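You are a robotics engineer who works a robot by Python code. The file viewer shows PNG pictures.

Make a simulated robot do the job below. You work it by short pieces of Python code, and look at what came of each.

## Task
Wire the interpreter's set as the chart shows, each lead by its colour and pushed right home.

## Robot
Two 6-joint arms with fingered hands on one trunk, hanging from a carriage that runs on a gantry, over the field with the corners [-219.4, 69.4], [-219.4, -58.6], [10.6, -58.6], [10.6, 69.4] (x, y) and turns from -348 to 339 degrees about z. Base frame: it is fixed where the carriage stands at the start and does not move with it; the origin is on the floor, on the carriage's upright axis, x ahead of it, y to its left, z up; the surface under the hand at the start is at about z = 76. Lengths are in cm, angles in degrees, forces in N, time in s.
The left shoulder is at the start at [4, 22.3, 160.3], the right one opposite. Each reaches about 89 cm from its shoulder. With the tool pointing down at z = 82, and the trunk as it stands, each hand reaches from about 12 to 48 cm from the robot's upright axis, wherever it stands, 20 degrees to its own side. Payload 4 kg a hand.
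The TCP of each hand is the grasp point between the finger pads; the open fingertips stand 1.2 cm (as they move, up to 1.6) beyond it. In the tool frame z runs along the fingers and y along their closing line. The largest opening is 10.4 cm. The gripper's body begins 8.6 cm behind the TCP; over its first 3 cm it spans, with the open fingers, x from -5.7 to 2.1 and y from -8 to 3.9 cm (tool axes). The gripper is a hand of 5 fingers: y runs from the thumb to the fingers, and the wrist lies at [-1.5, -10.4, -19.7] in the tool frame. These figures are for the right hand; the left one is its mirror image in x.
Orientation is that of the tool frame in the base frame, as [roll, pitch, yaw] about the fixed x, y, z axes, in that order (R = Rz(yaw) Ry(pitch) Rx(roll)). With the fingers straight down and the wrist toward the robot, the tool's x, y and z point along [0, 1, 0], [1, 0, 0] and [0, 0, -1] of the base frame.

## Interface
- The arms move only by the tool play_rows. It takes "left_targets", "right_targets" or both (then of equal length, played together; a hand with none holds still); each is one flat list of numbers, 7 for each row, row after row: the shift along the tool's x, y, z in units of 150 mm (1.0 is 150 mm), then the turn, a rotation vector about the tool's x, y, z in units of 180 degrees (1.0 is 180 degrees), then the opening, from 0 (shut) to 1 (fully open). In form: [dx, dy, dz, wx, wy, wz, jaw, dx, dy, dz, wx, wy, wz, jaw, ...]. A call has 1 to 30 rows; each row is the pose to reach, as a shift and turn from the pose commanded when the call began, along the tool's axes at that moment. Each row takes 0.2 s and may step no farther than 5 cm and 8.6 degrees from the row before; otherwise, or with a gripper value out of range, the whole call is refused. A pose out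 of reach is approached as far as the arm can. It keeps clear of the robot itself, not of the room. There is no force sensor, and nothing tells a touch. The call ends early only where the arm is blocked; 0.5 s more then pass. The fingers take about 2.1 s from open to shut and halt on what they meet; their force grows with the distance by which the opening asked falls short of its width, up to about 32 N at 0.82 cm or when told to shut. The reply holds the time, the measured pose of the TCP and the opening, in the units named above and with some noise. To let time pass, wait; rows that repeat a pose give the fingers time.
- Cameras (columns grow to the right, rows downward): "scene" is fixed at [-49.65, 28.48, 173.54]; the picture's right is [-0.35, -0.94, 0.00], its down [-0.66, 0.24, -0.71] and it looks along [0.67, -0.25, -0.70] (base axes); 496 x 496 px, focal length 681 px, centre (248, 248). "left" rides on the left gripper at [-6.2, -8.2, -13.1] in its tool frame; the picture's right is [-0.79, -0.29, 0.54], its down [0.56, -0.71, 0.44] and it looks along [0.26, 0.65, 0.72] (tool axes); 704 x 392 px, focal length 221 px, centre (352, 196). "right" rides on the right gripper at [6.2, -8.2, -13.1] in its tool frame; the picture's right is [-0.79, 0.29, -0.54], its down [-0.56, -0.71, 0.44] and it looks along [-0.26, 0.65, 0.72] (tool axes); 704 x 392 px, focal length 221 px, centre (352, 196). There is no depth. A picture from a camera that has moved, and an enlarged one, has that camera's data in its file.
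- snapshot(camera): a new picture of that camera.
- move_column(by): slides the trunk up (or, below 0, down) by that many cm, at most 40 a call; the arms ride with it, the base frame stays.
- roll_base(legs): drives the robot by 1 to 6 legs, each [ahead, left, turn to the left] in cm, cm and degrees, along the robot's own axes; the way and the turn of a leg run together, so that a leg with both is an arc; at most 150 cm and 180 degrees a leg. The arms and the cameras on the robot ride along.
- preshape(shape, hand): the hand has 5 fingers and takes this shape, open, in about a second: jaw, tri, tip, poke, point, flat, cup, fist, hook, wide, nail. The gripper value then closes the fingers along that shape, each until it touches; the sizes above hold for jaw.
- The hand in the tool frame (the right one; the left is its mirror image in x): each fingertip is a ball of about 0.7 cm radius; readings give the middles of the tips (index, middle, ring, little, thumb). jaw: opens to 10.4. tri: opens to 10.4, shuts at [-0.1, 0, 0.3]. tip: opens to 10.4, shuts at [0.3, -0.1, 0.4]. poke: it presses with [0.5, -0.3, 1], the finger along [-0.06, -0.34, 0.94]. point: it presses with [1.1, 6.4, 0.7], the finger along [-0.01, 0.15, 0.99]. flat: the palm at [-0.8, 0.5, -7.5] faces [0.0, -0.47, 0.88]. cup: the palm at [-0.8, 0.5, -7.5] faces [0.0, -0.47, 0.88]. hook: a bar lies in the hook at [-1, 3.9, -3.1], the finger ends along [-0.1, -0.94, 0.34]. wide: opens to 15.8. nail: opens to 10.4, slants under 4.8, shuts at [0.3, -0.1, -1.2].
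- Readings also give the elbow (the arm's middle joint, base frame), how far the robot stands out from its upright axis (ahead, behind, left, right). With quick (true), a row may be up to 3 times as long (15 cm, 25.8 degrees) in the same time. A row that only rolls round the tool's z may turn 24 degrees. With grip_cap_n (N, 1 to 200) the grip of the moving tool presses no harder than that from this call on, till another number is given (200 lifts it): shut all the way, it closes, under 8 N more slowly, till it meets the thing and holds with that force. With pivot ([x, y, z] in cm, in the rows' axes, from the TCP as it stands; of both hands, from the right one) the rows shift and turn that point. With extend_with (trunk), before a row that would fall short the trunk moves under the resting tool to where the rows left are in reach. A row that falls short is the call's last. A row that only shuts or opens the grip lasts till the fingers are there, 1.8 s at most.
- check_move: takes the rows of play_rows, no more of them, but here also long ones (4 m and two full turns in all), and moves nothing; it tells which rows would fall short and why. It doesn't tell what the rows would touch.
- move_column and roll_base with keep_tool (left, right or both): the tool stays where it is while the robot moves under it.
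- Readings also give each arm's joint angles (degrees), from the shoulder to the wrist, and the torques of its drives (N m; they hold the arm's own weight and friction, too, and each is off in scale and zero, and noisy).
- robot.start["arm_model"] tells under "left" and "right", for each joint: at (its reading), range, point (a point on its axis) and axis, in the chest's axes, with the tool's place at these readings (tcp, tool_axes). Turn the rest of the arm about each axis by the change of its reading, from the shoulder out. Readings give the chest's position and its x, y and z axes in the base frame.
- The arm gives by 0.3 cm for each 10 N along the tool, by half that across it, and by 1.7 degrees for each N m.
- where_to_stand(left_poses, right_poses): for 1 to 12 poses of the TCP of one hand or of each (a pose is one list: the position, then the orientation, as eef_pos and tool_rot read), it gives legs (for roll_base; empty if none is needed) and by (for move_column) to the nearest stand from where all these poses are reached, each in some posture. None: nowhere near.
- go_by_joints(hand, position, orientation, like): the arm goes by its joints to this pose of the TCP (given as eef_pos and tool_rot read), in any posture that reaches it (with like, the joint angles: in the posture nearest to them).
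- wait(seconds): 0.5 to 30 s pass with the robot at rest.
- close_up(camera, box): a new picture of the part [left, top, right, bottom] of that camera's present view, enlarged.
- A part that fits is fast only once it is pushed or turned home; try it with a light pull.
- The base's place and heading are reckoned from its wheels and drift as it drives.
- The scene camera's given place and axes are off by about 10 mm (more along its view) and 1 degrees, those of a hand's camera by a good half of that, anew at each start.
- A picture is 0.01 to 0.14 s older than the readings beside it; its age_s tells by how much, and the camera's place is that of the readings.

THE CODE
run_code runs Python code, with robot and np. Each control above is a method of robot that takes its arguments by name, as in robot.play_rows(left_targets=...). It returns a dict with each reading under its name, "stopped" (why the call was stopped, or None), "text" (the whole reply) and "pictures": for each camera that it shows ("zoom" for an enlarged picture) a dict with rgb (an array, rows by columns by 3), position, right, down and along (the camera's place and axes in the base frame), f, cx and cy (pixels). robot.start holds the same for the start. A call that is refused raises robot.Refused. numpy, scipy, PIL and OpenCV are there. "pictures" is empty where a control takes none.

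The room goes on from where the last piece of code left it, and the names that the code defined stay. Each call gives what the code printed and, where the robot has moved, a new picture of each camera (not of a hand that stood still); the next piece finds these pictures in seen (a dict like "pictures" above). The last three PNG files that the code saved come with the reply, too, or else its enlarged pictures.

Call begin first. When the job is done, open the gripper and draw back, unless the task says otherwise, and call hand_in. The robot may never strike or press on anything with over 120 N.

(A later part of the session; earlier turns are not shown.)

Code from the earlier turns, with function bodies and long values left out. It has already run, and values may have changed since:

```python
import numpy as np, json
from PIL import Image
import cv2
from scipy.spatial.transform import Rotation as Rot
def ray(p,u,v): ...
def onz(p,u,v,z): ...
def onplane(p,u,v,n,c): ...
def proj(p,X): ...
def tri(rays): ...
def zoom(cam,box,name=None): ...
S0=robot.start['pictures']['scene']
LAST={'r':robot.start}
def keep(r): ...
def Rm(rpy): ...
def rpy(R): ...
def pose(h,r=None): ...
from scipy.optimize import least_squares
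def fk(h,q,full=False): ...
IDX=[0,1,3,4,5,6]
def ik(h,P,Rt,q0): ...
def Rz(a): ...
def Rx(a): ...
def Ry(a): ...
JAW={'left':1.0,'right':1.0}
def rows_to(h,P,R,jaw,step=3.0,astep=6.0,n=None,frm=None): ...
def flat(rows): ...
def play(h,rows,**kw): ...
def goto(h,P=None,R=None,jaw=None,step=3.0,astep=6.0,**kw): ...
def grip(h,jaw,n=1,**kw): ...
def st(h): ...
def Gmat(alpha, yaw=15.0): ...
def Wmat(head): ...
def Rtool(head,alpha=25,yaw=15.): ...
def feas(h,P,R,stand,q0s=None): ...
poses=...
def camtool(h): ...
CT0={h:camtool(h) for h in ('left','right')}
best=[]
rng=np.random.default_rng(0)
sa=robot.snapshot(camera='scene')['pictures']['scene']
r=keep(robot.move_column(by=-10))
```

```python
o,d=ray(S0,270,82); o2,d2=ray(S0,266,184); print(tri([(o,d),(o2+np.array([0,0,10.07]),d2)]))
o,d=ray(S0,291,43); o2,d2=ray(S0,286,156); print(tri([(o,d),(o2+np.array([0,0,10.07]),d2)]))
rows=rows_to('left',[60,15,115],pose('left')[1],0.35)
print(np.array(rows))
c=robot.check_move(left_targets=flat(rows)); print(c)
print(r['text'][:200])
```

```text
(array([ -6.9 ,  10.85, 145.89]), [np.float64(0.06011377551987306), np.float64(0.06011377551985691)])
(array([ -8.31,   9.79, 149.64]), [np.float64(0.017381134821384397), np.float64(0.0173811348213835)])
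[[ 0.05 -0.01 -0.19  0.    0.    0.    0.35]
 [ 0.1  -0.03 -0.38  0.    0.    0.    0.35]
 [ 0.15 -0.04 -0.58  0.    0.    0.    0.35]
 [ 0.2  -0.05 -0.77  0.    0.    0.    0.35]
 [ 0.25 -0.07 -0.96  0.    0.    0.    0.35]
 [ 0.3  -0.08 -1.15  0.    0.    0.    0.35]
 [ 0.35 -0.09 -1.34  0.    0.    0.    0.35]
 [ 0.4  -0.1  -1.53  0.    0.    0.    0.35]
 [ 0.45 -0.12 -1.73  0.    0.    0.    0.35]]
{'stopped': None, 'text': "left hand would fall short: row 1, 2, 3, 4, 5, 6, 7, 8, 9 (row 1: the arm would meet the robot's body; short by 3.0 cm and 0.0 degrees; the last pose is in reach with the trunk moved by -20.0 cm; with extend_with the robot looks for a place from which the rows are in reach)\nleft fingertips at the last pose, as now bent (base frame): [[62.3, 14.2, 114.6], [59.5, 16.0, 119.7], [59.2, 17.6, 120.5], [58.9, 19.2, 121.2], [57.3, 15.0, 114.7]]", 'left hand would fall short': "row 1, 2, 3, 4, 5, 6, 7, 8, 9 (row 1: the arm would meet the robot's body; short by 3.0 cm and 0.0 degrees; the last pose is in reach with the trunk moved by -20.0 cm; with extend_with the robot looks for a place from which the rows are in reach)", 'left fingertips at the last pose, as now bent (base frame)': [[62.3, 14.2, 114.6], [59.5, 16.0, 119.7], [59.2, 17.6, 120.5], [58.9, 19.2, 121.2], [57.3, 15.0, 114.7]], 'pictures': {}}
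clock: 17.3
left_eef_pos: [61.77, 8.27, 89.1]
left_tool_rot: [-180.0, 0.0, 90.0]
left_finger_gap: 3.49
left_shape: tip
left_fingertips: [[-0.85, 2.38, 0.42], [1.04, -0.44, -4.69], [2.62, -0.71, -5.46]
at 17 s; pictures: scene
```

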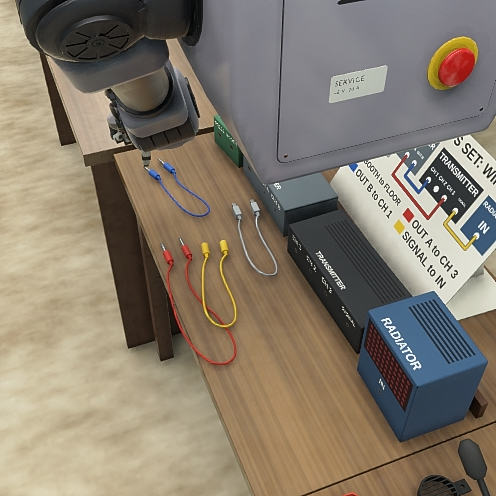

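```python
STD=set(robot.start.keys())
def play(h,rows,**kw):
    r=keep(robot.play_rows(**{h+'_targets':flat(rows)},**kw)); JAW[h]=rows[-1][6]
    if r['stopped']: print('STOPPED',r['stopped'])
    for k in r:
        if k not in STD and 'allow a turn' not in k: print('NOTE',k,r[k])
    return r
def check(h,P,R=None,frm=None):
    R=pose(h)[1] if R is None else R
    rows=rows_to(h,P,R,JAW[h],n=20)
    c=robot.check_move(**{h+'_targets':flat(rows)}); s=c['text'].split('\n')[0]; return s
print(check('left',[58,20,92]))
r=goto('left',[58,20,92]); st('left')
r=goto('left',[55,22,112]); st('left')
def score(h,P,R,stand):
    q,e,mg=feas(h,P,R,stand,q0s=[[20,0,0,70,-30,-50,60]] if h=='left' else [[20,0,0,70,30,-50,-60]])
    return q,e,min(mg,q[1]+12,q[3]-15)
for stand in [(10,-35,0,138),(10,-30,-15,138),(10,-20,-30,138),(10,-5,-45,138),(10,5,-60,138),(10,20,-75,138),(-20,-30,0,138),(-20,-10,-30,138)]:
    print(stand)
    for n,(P,R) in poses.items():
        q,e,mg=score('left',P,R,stand); print('  ',n,q.round(0),round(e,2),round(mg))
```

```text
left hand would fall short: row 1, 2, 3, 4, 5, 6, 7, 8, 9, 10, 11, 12, 13, 14, 15, 16, 17, 18, 19, 20 (row 1: the arm would meet the robot's body; short by 0.6 cm and 0.0 degrees; another posture of the arm reaches the last pose; with extend_with the robot looks for a place from which the rows are in reach)
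NOTE left hand out of reach, approached as far as the arm can row 1 (row 1: the arm would meet the robot's body; short by 2.4 cm and 0.0 degrees)
left [61.65, 8.43, 89.11] [-180.0, 0.0, 90.0] gap 3.49 q [31.5, -16.3, 0.0, 28.8, -36.6, -28.0, 31.6] tips [-0.85, 2.38, 0.42] [-0.02, -2.58, 0.28]
NOTE left hand out of reach, approached as far as the arm can row 1 (row 1: the arm would meet the robot's body; short by 2.7 cm and 0.0 degrees)
left [61.66, 8.43, 89.11] [-180.0, 0.0, 90.0] gap 3.49 q [31.5, -16.3, 0.0, 28.8, -36.6, -28.0, 31.7] tips [-0.85, 2.38, 0.42] [-0.02, -2.58, 0.28]
(10, -35, 0, 138)
   ins70 [ 22.   3.   0.  62.  19. -48.  14.] 0.0 15
   ins47 [-19.   6.   0. 107.  19. -52.  20.] 0.0 18
   ins23 [-58.   8.   0. 121.  24. -28.  14.] 0.0 8
   ins1 [ -66.   24.    0.   83.  164.  -35. -113.] 6.7 0
   pickblue [ 44.   3.   0.   2. -52. -42. 149.] 1.08 -13
   pickgrey [ -2. -13.   0.  72. -54. -66. 133.] 0.0 -1
   pickred [-15.   8.   0.  85. -32. -63. 129.] 0.0 20
(10, -30, -15, 138)
   ins70 [  7.  13.   0.  78.  18. -48.  33.] 0.0 25
   ins47 [-32.   8.   0. 112.   8. -42.  41.] 0.0 20
   ins23 [-66.  -6.   0. 119.  13. -16.  21.] 0.0 0
   ins1 [ -66.   10.    0.   73.  164.  -42. -116.] 7.94 0
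   pickblue [ 22.  10.   0.  41. -32. -62. 140.] 0.0 22
   pickgrey [ -9.  -9.   0.  80. -49. -74. 142.] 0.0 3
   pickred [-28.  11.   0.  94. -30. -69. 145.] 0.0 23
(10, -20, -30, 138)
   ins70 [ -4.  15.   0.  87.   6. -46.  56.] 0.0 27
   ins47 [-37.  -3.   0. 112. -12. -38.  58.] 0.0 9
   ins23 [-66. -23.   0. 116.  16. -11.  13.] 2.11 -11
   ins1 [ -66.   -9.    0.   71.  164.  -41. -124.] 7.96 0
   pickblue [  9.  14.   0.  59. -25. -75. 148.] 0.0 24
   pickgrey [-11. -11.   0.  82. -49. -83. 153.] 0.0 1
   pickred [-34.   3.   0.  98. -35. -76. 157.] 0.0 15
(10, -5, -45, 138)
   ins70 [ -5.  11.   0.  87.  -9. -49.  77.] 0.0 23
   ins47 [-32. -17.   0. 106. -36. -39.  75.] 0.0 -5
   ins23 [ -62.  -23.    0.  115.  158.   15. -118.] 2.79 -11
   ins1 [ -65.  -23.    0.   75.  164.  -36. -125.] 9.55 -11
   pickblue [  6.  12.   0.  64. -22. -86. 160.] 0.0 12
   pickgrey [ -3. -15.   0.  74. -48. -92. 167.] 0.0 -3
   pickred [-30. -10.   0.  96. -44. -85. 166.] 0.0 2
(10, 5, -60, 138)
   ins70 [ -8.  16.   0.  87. -14. -52.  95.] 0.0 28
   ins47 [-27. -17.   0. 101. -47. -46.  96.] 0.0 -5
   ins23 [-45. -23.   0. 104.   1. -21.  51.] 13.46 -11
   ins1 [ -50.  -23.    0.   70.  164.  -30. -113.] 16.02 -11
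   pickblue [  2.  17.   0.  67. -12. -93. 171.] 0.0 1
   pickgrey [   1.  -10.    0.   74.  -36. -101.  172.] 1.78 0
   pickred [-27. -12.   0.  97. -39. -95. 172.] 1.3 0
(10, 20, -75, 138)
   ins70 [ -2.  19.   0.  77. -16. -57. 109.] 0.0 31
   ins47 [-13. -12.   0.  91. -48. -60. 111.] 0.0 0
   ins23 [ -28.  -23.    0.   73. -112.  -28.  172.] 10.21 -11
   ins1 [-27. -23.   0.  80. 164.  18. -97.] 18.94 -11
   pickblue [ 11.  21.   0.  55.  -3. -97. 172.] 2.66 0
   pickgrey [  13.   -2.    0.   65.  -23. -106.  172.] 5.86 0
   pickred [ -16.  -10.    0.   94.  -32. -107.  172.] 5.17 0
(-20, -30, 0, 138)
   ins70 [ 55.  -4.   0.  11.   7. -15.  23.] 17.18 -4
   ins47 [ 42.  -2.   0.  28.  17. -34.  13.] 0.0 10
   ins23 [ -9.  -4.   0.  99.  11. -54.  18.] 0.0 8
   ins1 [-45.  -5.   0. 120.  16. -42.  10.] 0.0 7
   pickblue [ 53.   1.   0.   2. -54. -29. 149.] 22.5 -13
   pickgrey [ 48.  -9.   0.   2. -57. -43. 156.] 8.41 -13
   pickred [ 45.   2.   0.   2. -52. -42. 149.] 2.87 -13
(-20, -10, -30, 138)
   ins70 [ 50.  11.   0.  11.   1. -17.  49.] 9.81 -4
   ins47 [ 15.   6.   0.  66.  -2. -44.  54.] 0.0 18
   ins23 [-20. -13.   0. 102. -20. -44.  54.] 0.0 -1
   ins1 [-50. -23.   0. 114.   9. -26.  20.] 5.3 -11
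   pickblue [ 48.  15.   0.   4. -37. -39. 154.] 14.47 -11
   pickgrey [ 47.  -0.   0.   3. -42. -57. 167.] 4.49 -12
   pickred [ 20.   8.   0.  45. -31. -74. 151.] 0.0 20
at 18 s; pictures: scene
```

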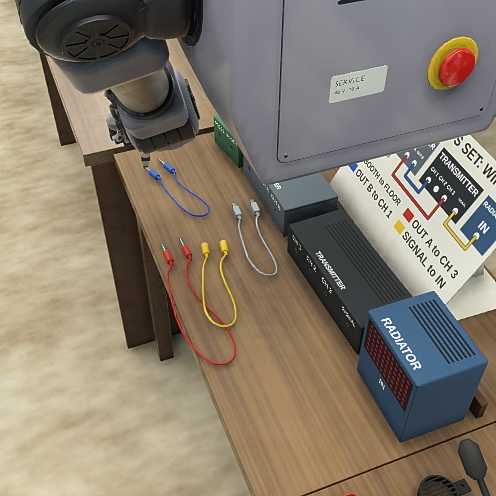

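```python
def goto_c(h,P=None,R=None,**kw):
    p0,R0=pose(h); P=p0 if P is None else P; R=R0 if R is None else R
    s=check(h,P,R)
    if 'fall short' in s: print('NOT MOVED:',s); return None
    return goto(h,P,R,**kw)
print(check('left',[61.7,22,89.3]))
r=goto_c('left',[61.7,22,89.3]); st('left')
r=goto_c('left',[58,27,115]); st('left')
```

```text
every row is in reach
left [61.67, 21.9, 89.25] [-180.0, 0.1, 90.0] gap 3.49 q [27.0, -5.0, 0.0, 44.7, -8.4, -35.0, 6.1] tips [-0.85, 2.38, 0.42] [-0.02, -2.58, 0.28]
left [58.0, 27.04, 114.94] [179.9, 0.0, 90.0] gap 3.49 q [23.2, -0.1, 0.0, 101.1, -0.1, -87.3, 0.0] tips [-0.85, 2.38, 0.42] [-0.02, -2.58, 0.28]
at 22 s; pictures: scene, left
```

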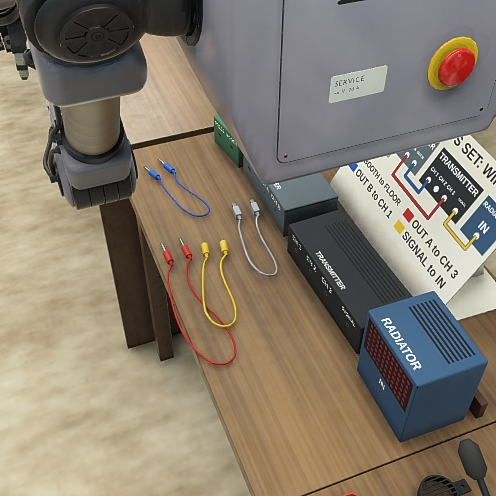

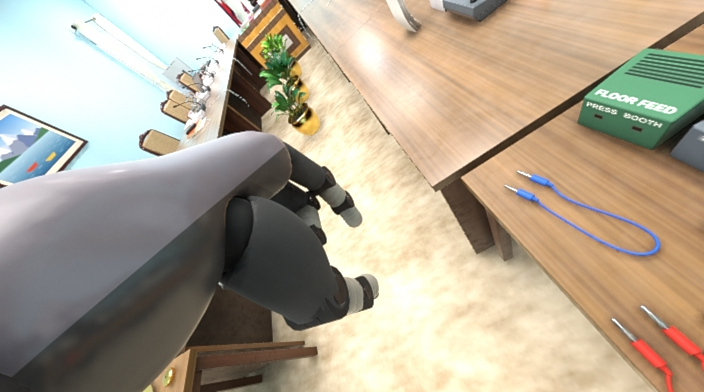

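```python
def fkb(h,q,stand):
    x,y,th,z=stand; C=Rz(th); o=np.array([x,y,z])
    p,R,pts=fk(h,q,True)
    return C@p+o, C@R, [C@a+o for a in pts]
# rough hand spheres in right-tool frame (x mirrored for left)
HS=np.array([[-1.5,-10.4,-19.7,5.5],[-1.5,-6,-14,5.5],[-1.7,-2,-9.5,5],[-1.7,1.5,-5,4.5],[6.2,-8.2,-13.1,3.5],[1.5,-3,-5,2.5]])
def spheres(h,P,R,pts):
    s=HS.copy()
    if h=='left': s[:,0]*=-1
    out=[np.r_[P+R@a[:3],a[3]] for a in s]
    for a,b,rad in ((pts[1],pts[3],6.5),(pts[3],pts[5],5.5)):
        for t in np.linspace(0.2,1,5): out.append(np.r_[a+(b-a)*t,rad])
    return np.array(out)
BOXES=[([-10,-60,0],[85,13,76]),([8,-27,76],[80,-12,84]),([-8,-28,76],[9,-12,93]),([0,-52,76],[56,-26,106]),([55,-28,76],[68,-17,92]),([-200,-60,0],[-10,13,76]),([-200,-60,76],[-12,-2,112])]
def envclear(S):
    m=1e9
    for lo,hi in BOXES:
        d=np.linalg.norm(np.maximum(0,np.maximum(np.array(lo)-S[:,:3],S[:,:3]-np.array(hi))),axis=1)-S[:,3]; m=min(m,d.min())
    return m
def observer(stand,T,want,ql,q0=None,ntry=8,seed=0,CT=None):
    # right arm posture whose camera sees T from near 'want'
    CT=CT or CT0
    Pl,Rl,ptl=fkb('left',ql,stand); SL=spheres('left',Pl,Rl,ptl)
    lo=np.array([-45,-4,25,-140,-100,-150.]);hi=np.array([100,90,132,140,100,150.])
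    def parts(x):
        q=np.zeros(7);q[IDX]=x;P,R,pts=fkb('right',q,stand);c=P+R@CT['right'][0];Rc=R@CT['right'][1]
        v=Rc.T@(np.array(T)-c);S=spheres('right',P,R,pts)
        dl=(np.linalg.norm(S[:,None,:3]-SL[None,:,:3],axis=2)-S[:,None,3]-SL[None,:,3]).min()
        return q,P,R,c,v,envclear(S),dl
    vd=np.array([(200-352)/221,0.0,1]);vd/=np.linalg.norm(vd)
    def f(x):
        q,P,R,c,v,ce,dl=parts(x)
        return np.r_[(c-want)*np.array([.3,.3,.6]),25*(v/np.linalg.norm(v)-vd),3*max(0,5-ce),3*max(0,7-dl),0.01*(x-np.array([10,10,80,0,-20,0]))]
    rng=np.random.default_rng(seed);res=[]
    for i in range(ntry):
        x0=np.array(q0,float)[IDX] if (q0 is not None and i==0) else rng.uniform(lo*.6,hi*.6)
        s=least_squares(f,np.clip(x0,lo+1,hi-1),bounds=(lo,hi),max_nfev=40); res.append((s.cost,s.x))
    res.sort(key=lambda a:a[0]); q,P,R,c,v,ce,dl=parts(res[0][1])
    return dict(q=q,P=P,R=R,cam=c,px=(352+221*v[0]/v[2],196+221*v[1]/v[2]),env=ce,dl=dl,cost=res[0][0])
for stand in [(9,15,-60,135),(9,28,-75,132),(9,35,-90,130)]:
    print(stand)
    for sx in (70,47):
        q,e,mg=score('left',[sx,-10,80.5],Rtool(-90),stand); print('  L',sx,q.round(0),round(e,2),round(mg))
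        o=observer(stand,[sx,-13,80],np.array([sx-25,0,88]),q,ntry=4); print('    R',o['q'].round(0),o['cam'].round(0),np.round(o['px']),round(o['env'],1),round(o['dl'],1))
```

```text
(9, 15, -60, 135)
  L 70 [  5.   9.   0.  80. -18. -58.  91.] 0.0 21
    R [  46.   -3.    0.   50. -110.   75.   64.] [ 28. -41. 111.] [184. 130.] 1.8 32.6
  L 47 [-15. -22.   0.  96. -50. -54.  92.] 0.0 -10
    R [ -26.   -4.    0.  101.  113.  -38. -113.] [14. -7. 86.] [189. 198.] -4.2 14.8
(9, 28, -75, 132)
  L 70 [ 10.  17.   0.  77. -15. -65. 102.] 0.0 29
    R [-21.  -1.   0.  99.  88. -52. -30.] [ 2.  2. 88.] [255. 196.] -0.1 33.7
  L 47 [ -2. -14.   0.  92. -47. -70. 104.] 0.0 -2
    R [-17.  -3.   0.  71. -74.  46. 108.] [ 4.  1. 86.] [237. 174.] -2.4 22.3
(9, 35, -90, 130)
  L 70 [  1.  33.   0.  81.  -3. -70. 117.] 0.0 45
    R [ -17.   -4.    0.  105.  104.  -59. -104.] [ 1. 10. 85.] [180. 201.] 4.6 35.0
  L 47 [  0.   0.   0.  95. -36. -83. 114.] 0.0 12
    R [-24.  -4.   0.  94. -75.  50.  76.] [-3. 13. 89.] [209. 192.] 4.8 26.2
at 22 s; pictures: none, as the robot has not moved
```

```python
r=goto_c('left',[52,12,116],Rz(-55)@pose('left')[1]); st('left')
r=goto_c('right',[52,-22,120],Rz(45)@pose('right')[1]); st('right')
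r=grip('left',0.15,2); st('left')
p=robot.snapshot(camera='right')['pictures']['right']
P,R=pose('left'); c=proj(p,P+R@[0,-2,-7]); print(c)
zz=zoom('right',[c[0]-110,c[1]-80,c[0]+110,c[1]+80],'a.png')
```

```text
left [52.06, 12.03, 116.03] [179.8, -0.3, 34.9] gap 3.49 q [23.2, -13.0, 0.0, 107.5, 17.3, -106.4, -44.0] tips [-0.85, 2.38, 0.42] [-0.02, -2.58, 0.28]
right [52.01, -22.13, 119.98] [179.9, -0.1, 134.8] gap 0.04 q [23.9, 6.3, 0.0, 114.8, 33.1, -107.2, -27.0] tips [0.65, -0.5, -5.74] [2.03, 1.78, -1.94]
left [52.09, 12.05, 116.02] [179.8, -0.2, 34.9] gap 1.33 q [23.2, -12.9, 0.0, 107.5, 17.4, -106.3, -43.8] tips [-0.64, 1.43, 0.4] [-0.01, -1.64, 0.27]
[238.43 -88.87]
Traceback (most recent call last):
  File "code15", line 7, in <module>
    zz=zoom('right',[c[0]-110,c[1]-80,c[0]+110,c[1]+80],'a.png')
  File "code2", line 22, in zoom
    p=robot.close_up(camera=cam,box=[int(b) for b in box])['pictures']['zoom']
      ~~~~~~~~~~~~~~^^^^^^^^^^^^^^^^^^^^^^^^^^^^^^^^^^^^^^
Refused: -168 is not a number from 0 to 392
at 28 s; pictures: scene, right, left
```

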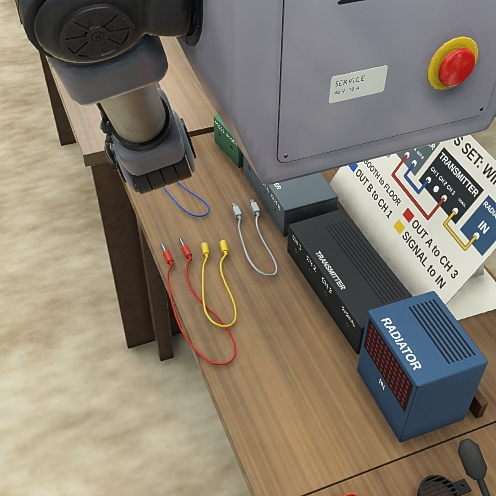

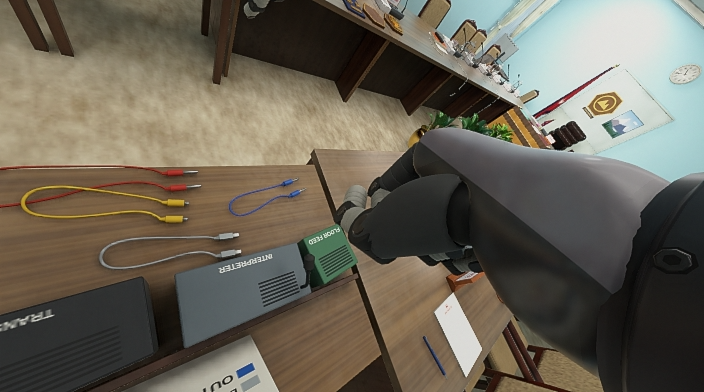

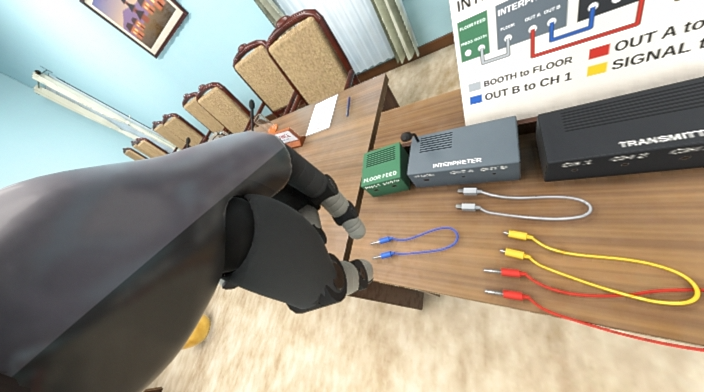

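```python
def zoomc(cam,c,s=6,name=None):
    W,H=(496,496) if cam=='scene' else (704,392)
    w,h=W/s,H/s
    x0=min(max(c[0]-w/2,0),W-w); y0=min(max(c[1]-h/2,0),H-h)
    return zoom(cam,[round(x0),round(y0),min(W,round(x0+w)),min(H,round(y0+h))],name)
CT={h:(CT0[h][0].copy(),CT0[h][1].copy()) for h in CT0}
def campose(h,P=None,R=None):
    if P is None: P,R=pose(h)
    return P+R@CT[h][0], R@CT[h][1]
def mkcam(c,Rc,f=221.1,cx=352,cy=196): return dict(position=c,right=Rc[:,0],down=Rc[:,1],along=Rc[:,2],f=f,cx=cx,cy=cy)
def lookat(h,T,px,cpos=None,R=None):
    P,R0=pose(h); R=R0 if R is None else R
    c,Rc=campose(h,P,R); c=c if cpos is None else np.array(cpos,float)
    a=Rc@np.array([(px[0]-352)/221.1,(px[1]-196)/221.1,1]);a/=np.linalg.norm(a)
    b=np.array(T)-c;b/=np.linalg.norm(b)
    ax=np.cross(a,b); Q=Rot.from_rotvec(ax/np.linalg.norm(ax)*np.arccos(a@b)).as_matrix()
    Rn=Q@R; return c-Rn@CT[h][0],Rn
zoom('left',[445,0,704,130],'b.png')
P,R=pose('left'); T=P+R@[0,-2,-7]
Pn,Rn=lookat('right',T,(230,110),cpos=[42,-22,122]); print(Pn,rpy(Rn))
r=goto_c('right',Pn,Rn); st('right')
c=proj(mkcam(*campose('right')),T); print(c)
zz=zoomc('right',c,2.2,'a.png')
```

```text
[ 53.86 -12.03 116.08] [137.62 -20.64 146.22]
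right [53.87, -12.03, 116.1] [137.8, -20.7, 146.4] gap 0.04 q [11.5, 13.2, 0.0, 102.7, 79.5, -65.2, -36.6] tips [0.65, -0.5, -5.74] [2.03, 1.78, -1.94]
[230.68 110.05]
at 30 s; pictures: scene, right, b.png, a.png
```

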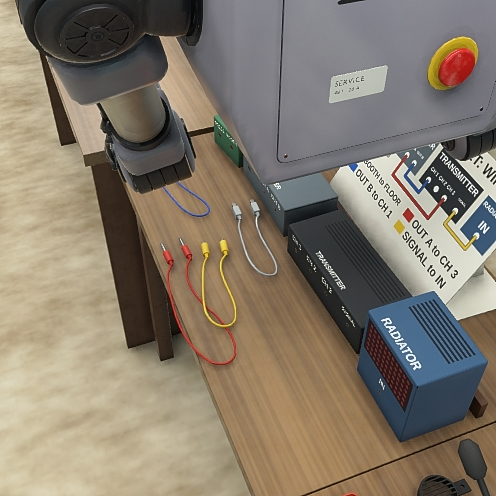

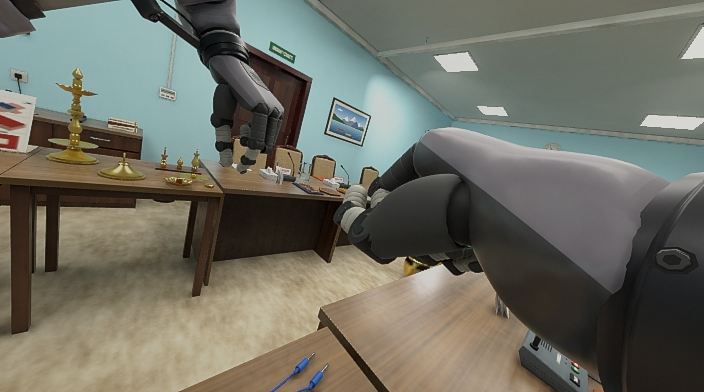

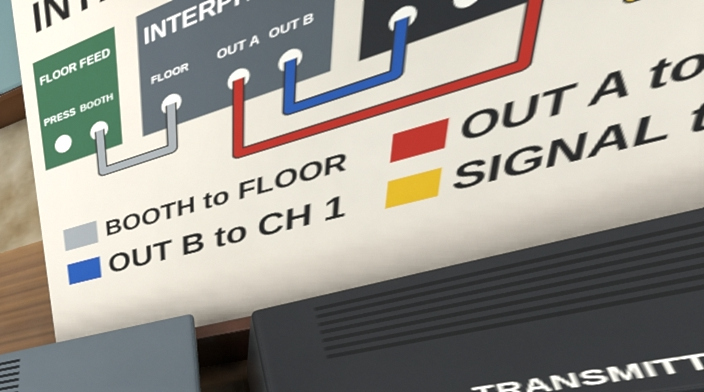

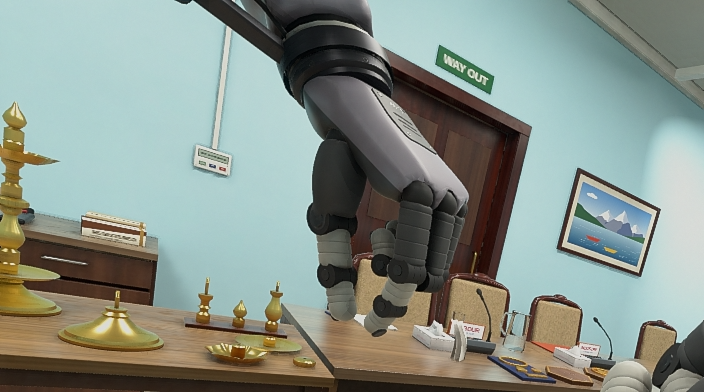

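```python
P,R=pose('left'); c=proj(mkcam(*campose('right')),P+R@[0,0,-2]); f1=zoomc('right',c,5,'a.png')
r=goto_c('left',[50,14,116],Rz(-45)@R); st('left')
P,R=pose('left'); c=proj(mkcam(*campose('right')),P+R@[0,0,-5]); f2=zoomc('right',c,3,'b.png')
def annotate(p,pts,name,rad=None):
    im=np.ascontiguousarray(p['rgb']).copy()
    for i,X in enumerate(pts):
        u=proj(p,X); 
        rr=3 if rad is None else int(round(rad*p['f']/((np.array(X)-p['position'])@p['along'])))
        cv2.circle(im,(int(round(u[0]-.5)),int(round(u[1]-.5))),rr,(255,0,255),1)
    Image.fromarray(im).save(name)
annotate(f2,[P+R@np.array(t) for t in LAST['r']['left_fingertips']],'b.png',0.7)
```

```text
NOT MOVED: left hand would fall short: row 12, 13, 14, 15, 16, 17, 18, 19, 20 (row 12: joint 5 at its end (1 is at the shoulder); short by 0.4 cm and 4.0 degrees; another posture of the arm reaches the last pose; with extend_with the robot looks for a place from which the rows are in reach)
left [52.09, 12.04, 116.03] [179.8, -0.2, 34.9] gap 1.36 q [23.2, -12.9, 0.0, 107.5, 17.4, -106.3, -43.8] tips [-0.64, 1.43, 0.4] [-0.03, -1.63, 0.36]
at 30 s; pictures: scene, a.png, b.png
```

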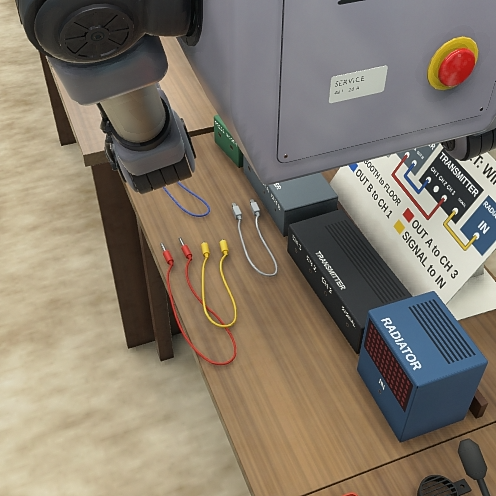

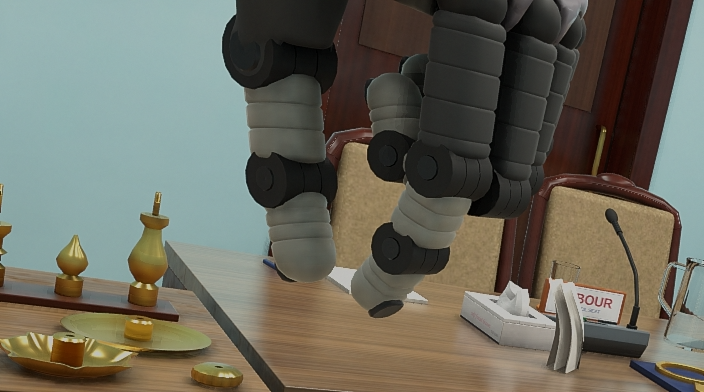

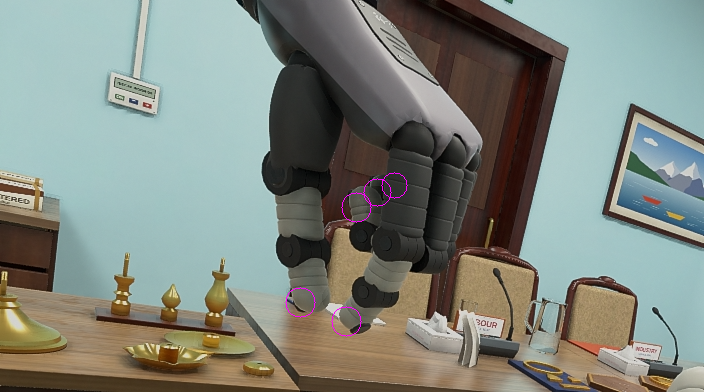

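```python
def chest(r=None):
    r=r or LAST['r']; return np.array(r['chest position']),np.array(r['chest axes']).T
def curstand():
    o,C=chest(); return (o[0],o[1],np.degrees(np.arctan2(C[1,0],C[0,0])),o[2])
def curq(h): return np.array(LAST['r'][h+'_joint angles'],float)
def path_rows(h,path,jaw=None,frm=None):
    p0,R0=frm or pose(h); jaw=JAW[h] if jaw is None else jaw
    return [list(R0.T@(P-p0)/15)+list(Rot.from_matrix(R0.T@R).as_rotvec()/np.pi)+[jaw] for P,R in path]
def jpath(h,q1,step=3.5,astep=7):
    q0=curq(h); S=curstand(); N=400
    dense=[fkb(h,q0+(np.array(q1)-q0)*t,S)[:2] for t in np.linspace(0,1,N+1)]
    out=[];last=dense[0]
    for i,(P,R) in enumerate(dense[1:],1):
        if np.linalg.norm(P-last[0])>step or np.degrees(Rot.from_matrix(last[1].T@R).magnitude())>astep or i==N: out.append((P,R));last=(P,R)
    return out
def jclear(h,q1,other=True):
    q0=curq(h);S=curstand();o='left' if h=='right' else 'right';SO=spheres(o,*fkb(o,curq(o),S));me=1e9;mo=1e9
    for t in np.linspace(0,1,30):
        s=spheres(h,*fkb(h,q0+(np.array(q1)-q0)*t,S));me=min(me,envclear(s))
        mo=min(mo,(np.linalg.norm(s[:,None,:3]-SO[None,:,:3],axis=2)-s[:,None,3]-SO[None,:,3]).min())
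    return round(me,1),round(mo,1)
def jmove(h,q1,**kw):
    path=jpath(h,q1,**kw)
    for i in range(0,len(path),18):
        rows=path_rows(h,path[i:i+18])
        c=robot.check_move(**{h+'_targets':flat(rows)})['text'].split('\n')[0]
        if 'fall short' in c: print('NOT MOVED',i,c); return None
        r=play(h,rows)
    return r
QPARK=[45,35,0,85,20,-40,-10]
print(fkb('right',QPARK,curstand())[0],fkb('right',QPARK,curstand())[2][3],jclear('right',QPARK))
r=jmove('right',QPARK); st('right')
r=jmove('left',[25,5,0,100,0,-75,0]); st('left')
r=keep(robot.move_column(by=5))
r=keep(robot.roll_base(legs=[[9,-33,0],[0,0,-12]])); print(r['text'])
```

```text
[ 71.29 -55.66 148.5 ] [ 25.97 -42.1  132.48] (np.float64(5.5), np.float64(18.6))
right [71.15, -55.75, 148.59] [125.7, 19.1, 77.9] gap 0.04 q [44.8, 35.5, 0.0, 85.4, 20.4, -40.5, -9.5] tips [0.65, -0.5, -5.74] [2.03, 1.78, -1.94]
left [62.43, 31.58, 119.37] [167.2, -4.7, 91.9] gap 1.36 q [25.0, 4.8, 0.0, 100.2, -0.1, -75.5, -0.3] tips [-0.64, 1.43, 0.4] [-0.03, -1.63, 0.36]
clock: 40.3
left_eef_pos: [76.51, -14.95, 124.31]
left_tool_rot: [167.3, -4.7, 79.8]
left_finger_gap: 1.36
left_shape: tip
left_fingertips: [[-0.64, 1.43, 0.4], [1.04, -0.44, -4.69], [2.61, -0.66, -5.59], [4.26, -0.98, -6.2], [-0.03, -1.63, 0.36]]
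left_joint angles: [25.1, 4.8, 0.0, 100.4, -0.1, -75.8, -0.4]
left_joint torques: [15.26, 1.93, -0.37, 7.06, -0.76, 0.93, 0.13]
left_elbow: [34.83, -12.52, 125.28]
right_eef_pos: [66.71, -102.04, 153.55]
right_tool_rot: [125.7, 19.1, 65.8]
right_finger_gap: 0.04
right_shape: fist
right_fingertips: [[0.65, -0.5, -5.74], [-1.1, -0.62, -5.69], [-2.57, -0.88, -6.29], [-4.13, -1.04, -6.73], [2.03, 1.78, -1.94]]
right_joint angles: [44.8, 35.5, 0.0, 85.5, 20.3, -40.6, -9.5]
right_joint torques: [17.9, 8.64, 0.4, 6.97, -0.93, 1.33, 0.06]
right_elbow: [25.66, -79.6, 137.16]
trunk travel left (down, up): [-72.5, 7.5]
robot x, y, heading: [8.93, -33.25, -12.0]
stands out: [72.3, 9.4, 37.0, 59.2]
chest position: [8.92, -32.78, 155.12]
chest axes: [[0.9777, -0.21, 0.0], [0.21, 0.9777, 0.0001], [0.0, -0.0001, 1.0]]
at 40 s; pictures: scene, right, left
```

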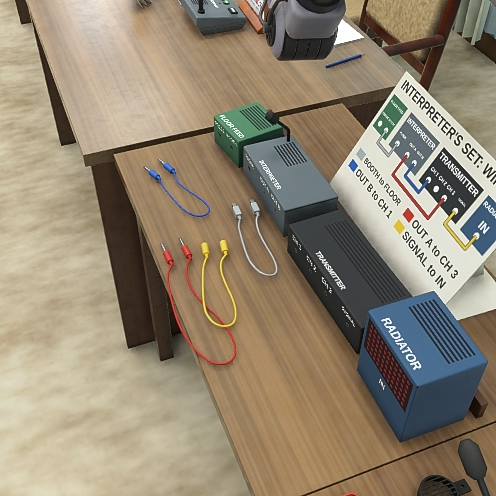

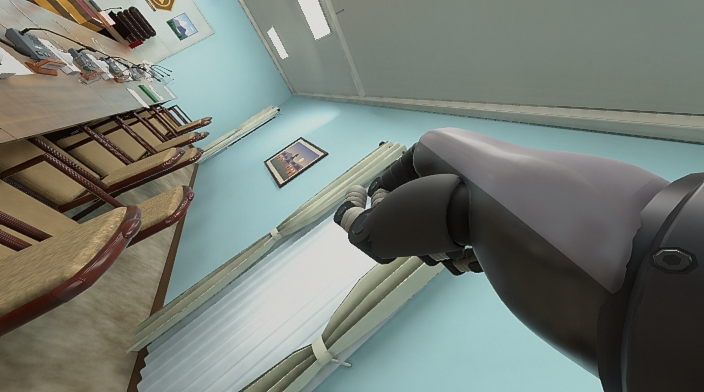

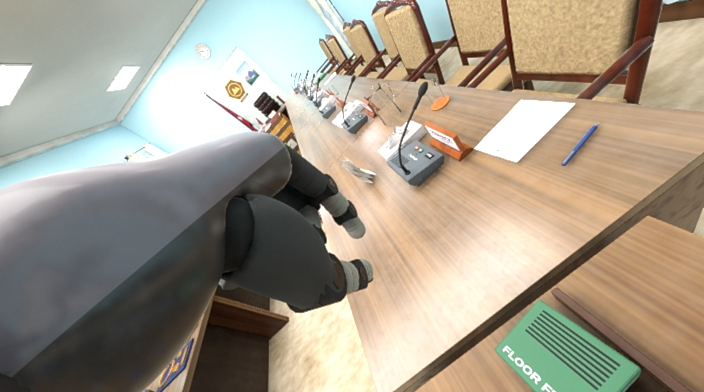

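```python
r=keep(robot.move_column(by=-17)); S=curstand(); print(S)
def solve(h,P,R,q0=None):
    S=curstand(); q,e,mg=feas(h,P,R,S,q0s=[curq(h) if q0 is None else q0]); return q,e,min(mg,q[1]+12,q[3]-12)
def safe_go(h,P,R,minclear=3):
    q,e,mg=solve(h,P,R)
    if e>0.05 or mg<2: print('infeasible',q.round(0),round(e,2),round(mg)); return None
    cl=jclear(h,q)
    if cl[0]<minclear or cl[1]<3: print('not clear',cl); return None
    r=jmove(h,q)
    if r is not None: r=goto(h,P,R)
    return r
CAL=[]
def shot(h,boxes,tag=''):
    r=keep(robot.wait(seconds=0.5)); P,R=pose(h)
    pics=[robot.snapshot(camera=h)['pictures'][h]]+[zoom(h,b) for b in boxes]
    return dict(h=h,P=P,R=R,pics=pics,tag=tag,q=curq(h))
B2=[[352,0,704,196],[352,196,704,392]]
cand=[([62,4,92],-90,25),([55,8,90],-120,25),([48,2,92],-90,10),([40,6,90],-110,40),([55,12,98],-70,30),([66,8,88],-110,5)]
for P,hd,al in cand:
    R=Rtool(hd,al); r=safe_go('left',np.array(P,float),R)
    if r is not None:
        CAL.append(shot('left',B2)); st('left')
def sheet(ims,name,cols=2,scale=1.0):
    h,w=ims[0].shape[:2]; rows=(len(ims)+cols-1)//cols; M=np.zeros((rows*h,cols*w,3),np.uint8)
    for i,im in enumerate(ims): M[i//cols*h:i//cols*h+im.shape[0],i%cols*w:i%cols*w+im.shape[1]]=im
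    if scale!=1: M=cv2.resize(M,None,fx=scale,fy=scale,interpolation=cv2.INTER_AREA)
    Image.fromarray(M).save(name)
sheet([c['pics'][0]['rgb'] for c in CAL],'a.png')
```

```text
(np.float64(8.85), np.float64(-32.77), np.float64(-12.140378231029462), np.float64(138.29))
left [61.96, 4.06, 91.89] [-172.6, 24.1, 106.8] gap 1.36 q [-15.2, 49.8, 0.0, 102.2, 45.8, -45.4, 45.8] tips [-0.64, 1.43, 0.4] [-0.03, -1.63, 0.36]
left [54.96, 7.83, 90.04] [-173.2, 24.4, 76.6] gap 1.36 q [-24.0, 66.1, 0.0, 95.0, 95.4, -38.7, -9.2] tips [-0.64, 1.43, 0.4] [-0.03, -1.63, 0.36]
left [47.99, 2.08, 92.09] [-177.3, 9.7, 105.2] gap 1.36 q [-47.3, 55.6, 0.0, 124.2, 3.1, -45.0, 80.6] tips [-0.64, 1.43, 0.4] [-0.03, -1.63, 0.36]
infeasible [-66.  73.   0.  95.   5.  26.  95.] 0.55 0
infeasible [-53.  81.   0.  94. -25.  -8. 161.] 4.89 11
left [66.17, 7.93, 88.14] [-178.6, 4.9, 85.2] gap 1.36 q [-0.8, 40.2, 0.0, 87.1, 41.2, -51.1, 6.7] tips [-0.64, 1.43, 0.4] [-0.03, -1.63, 0.36]
at 54 s; pictures: scene, right, left, a.png
```

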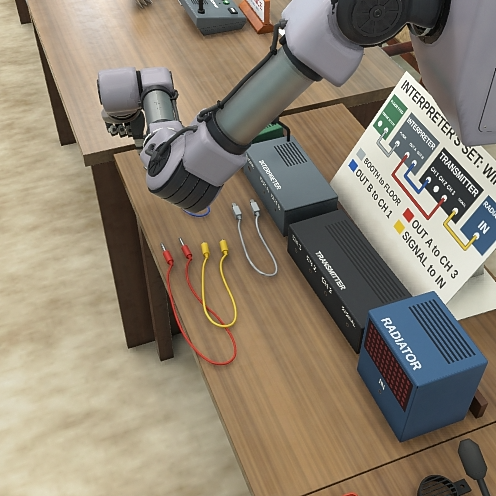

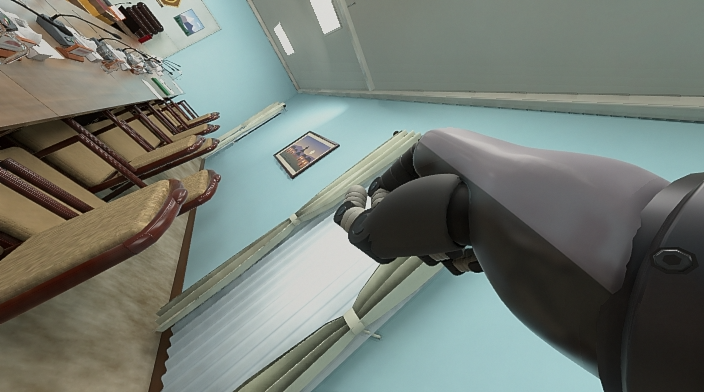

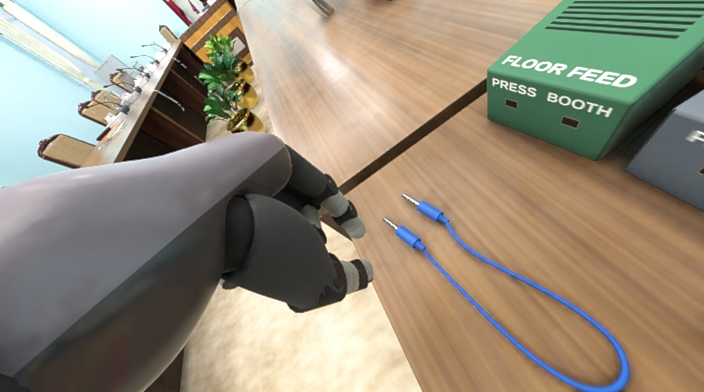

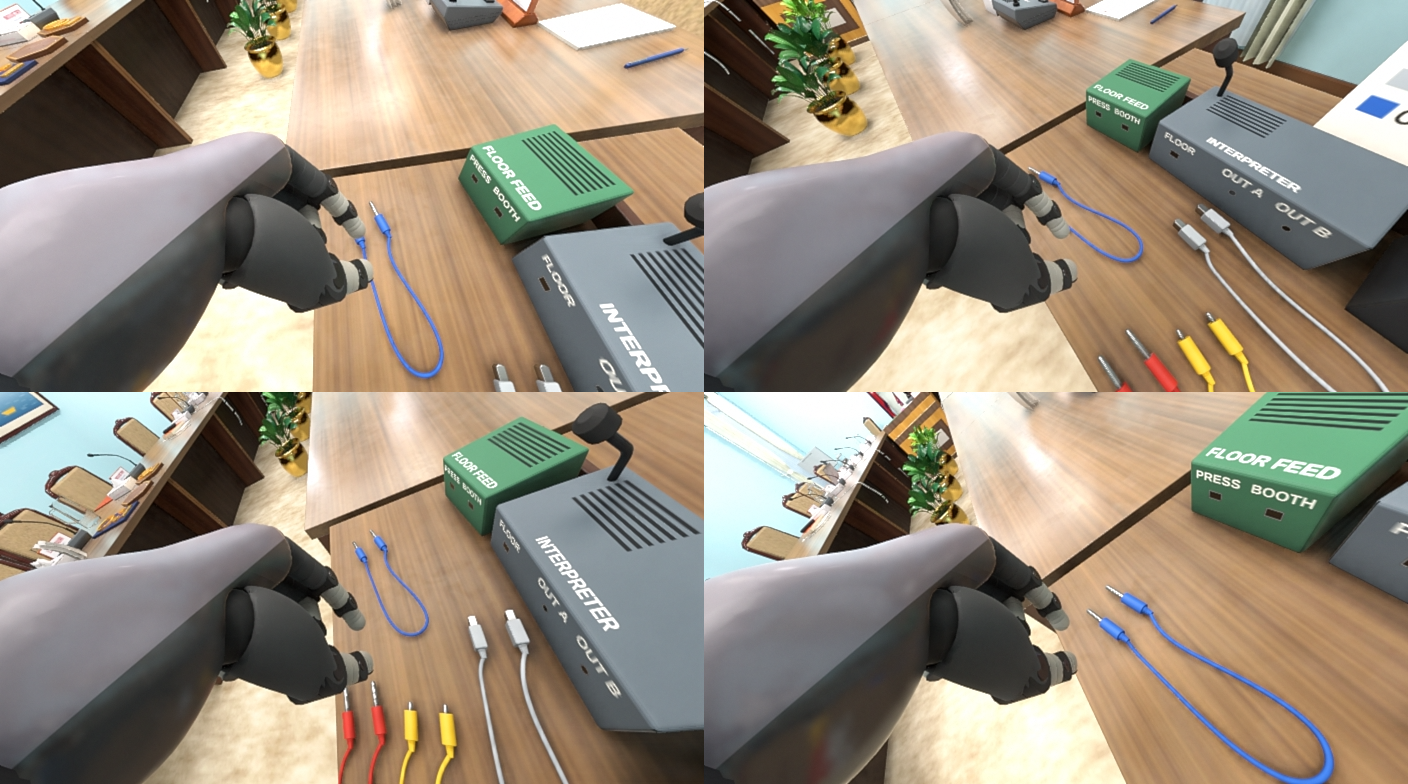

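```python
cand=[([66,-3,88],-125,20),([58,-2,89],-140,10),([52,-3,88],-120,30),([44,-2,88],-135,20),([36,-1,88],-130,20),([38,-4,92],-90,15),([50,-3,92],-50,20),([46,3,88],-10,20),([62,2,90],-20,10)]
for P,hd,al in cand:
    R=Rtool(hd,al); r=safe_go('left',np.array(P,float),R)
    if r is not None:
        CAL.append(shot('left',B2)); st('left')
sheet([c['pics'][0]['rgb'] for c in CAL[4:]],'a.png',cols=3,scale=0.7)
```

```text
left [66.04, -3.11, 87.92] [-174.6, 19.4, 70.8] gap 1.36 q [8.9, 33.0, 0.0, 83.3, 57.1, -65.4, -9.9] tips [-0.64, 1.43, 0.4] [-0.03, -1.63, 0.36]
left [57.94, -1.98, 89.15] [-177.4, 9.8, 55.1] gap 1.36 q [-9.4, 42.4, 0.0, 103.4, 59.9, -59.6, -15.6] tips [-0.64, 1.43, 0.4] [-0.03, -1.63, 0.36]
left [51.99, -3.03, 88.13] [-171.4, 28.7, 77.2] gap 1.36 q [-22.9, 50.0, 0.0, 107.1, 71.5, -45.7, 7.6] tips [-0.64, 1.43, 0.4] [-0.03, -1.63, 0.36]
left [44.03, -1.98, 88.12] [-174.8, 19.4, 60.9] gap 1.36 q [-42.5, 62.1, 0.0, 118.1, 67.1, -30.6, 1.3] tips [-0.64, 1.43, 0.4] [-0.03, -1.63, 0.36]
infeasible [-66.  67.   0. 120.  28.  -9.  39.] 0.34 0
left [38.03, -4.0, 91.92] [-176.4, 14.4, 105.3] gap 1.36 q [-57.9, 35.5, 0.0, 134.3, -7.5, -43.9, 71.5] tips [-0.64, 1.43, 0.4] [-0.03, -1.63, 0.36]
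left [49.99, -3.06, 92.03] [-174.8, 19.4, 146.1] gap 1.36 q [-26.6, 14.9, 0.0, 124.8, -14.6, -73.0, 84.9] tips [-0.64, 1.43, 0.4] [-0.03, -1.63, 0.36]
left [45.9, 2.98, 87.95] [-174.8, 19.4, -174.2] gap 1.36 q [-25.3, 11.0, 0.0, 115.1, -26.6, -86.1, 119.6] tips [-0.64, 1.43, 0.4] [-0.03, -1.63, 0.36]
left [62.04, 2.0, 89.98] [-177.3, 9.7, 175.3] gap 1.36 q [5.9, 12.2, 0.0, 91.4, -23.0, -92.4, 97.7] tips [-0.64, 1.43, 0.4] [-0.03, -1.63, 0.36]
at 74 s; pictures: scene, left, a.png
```

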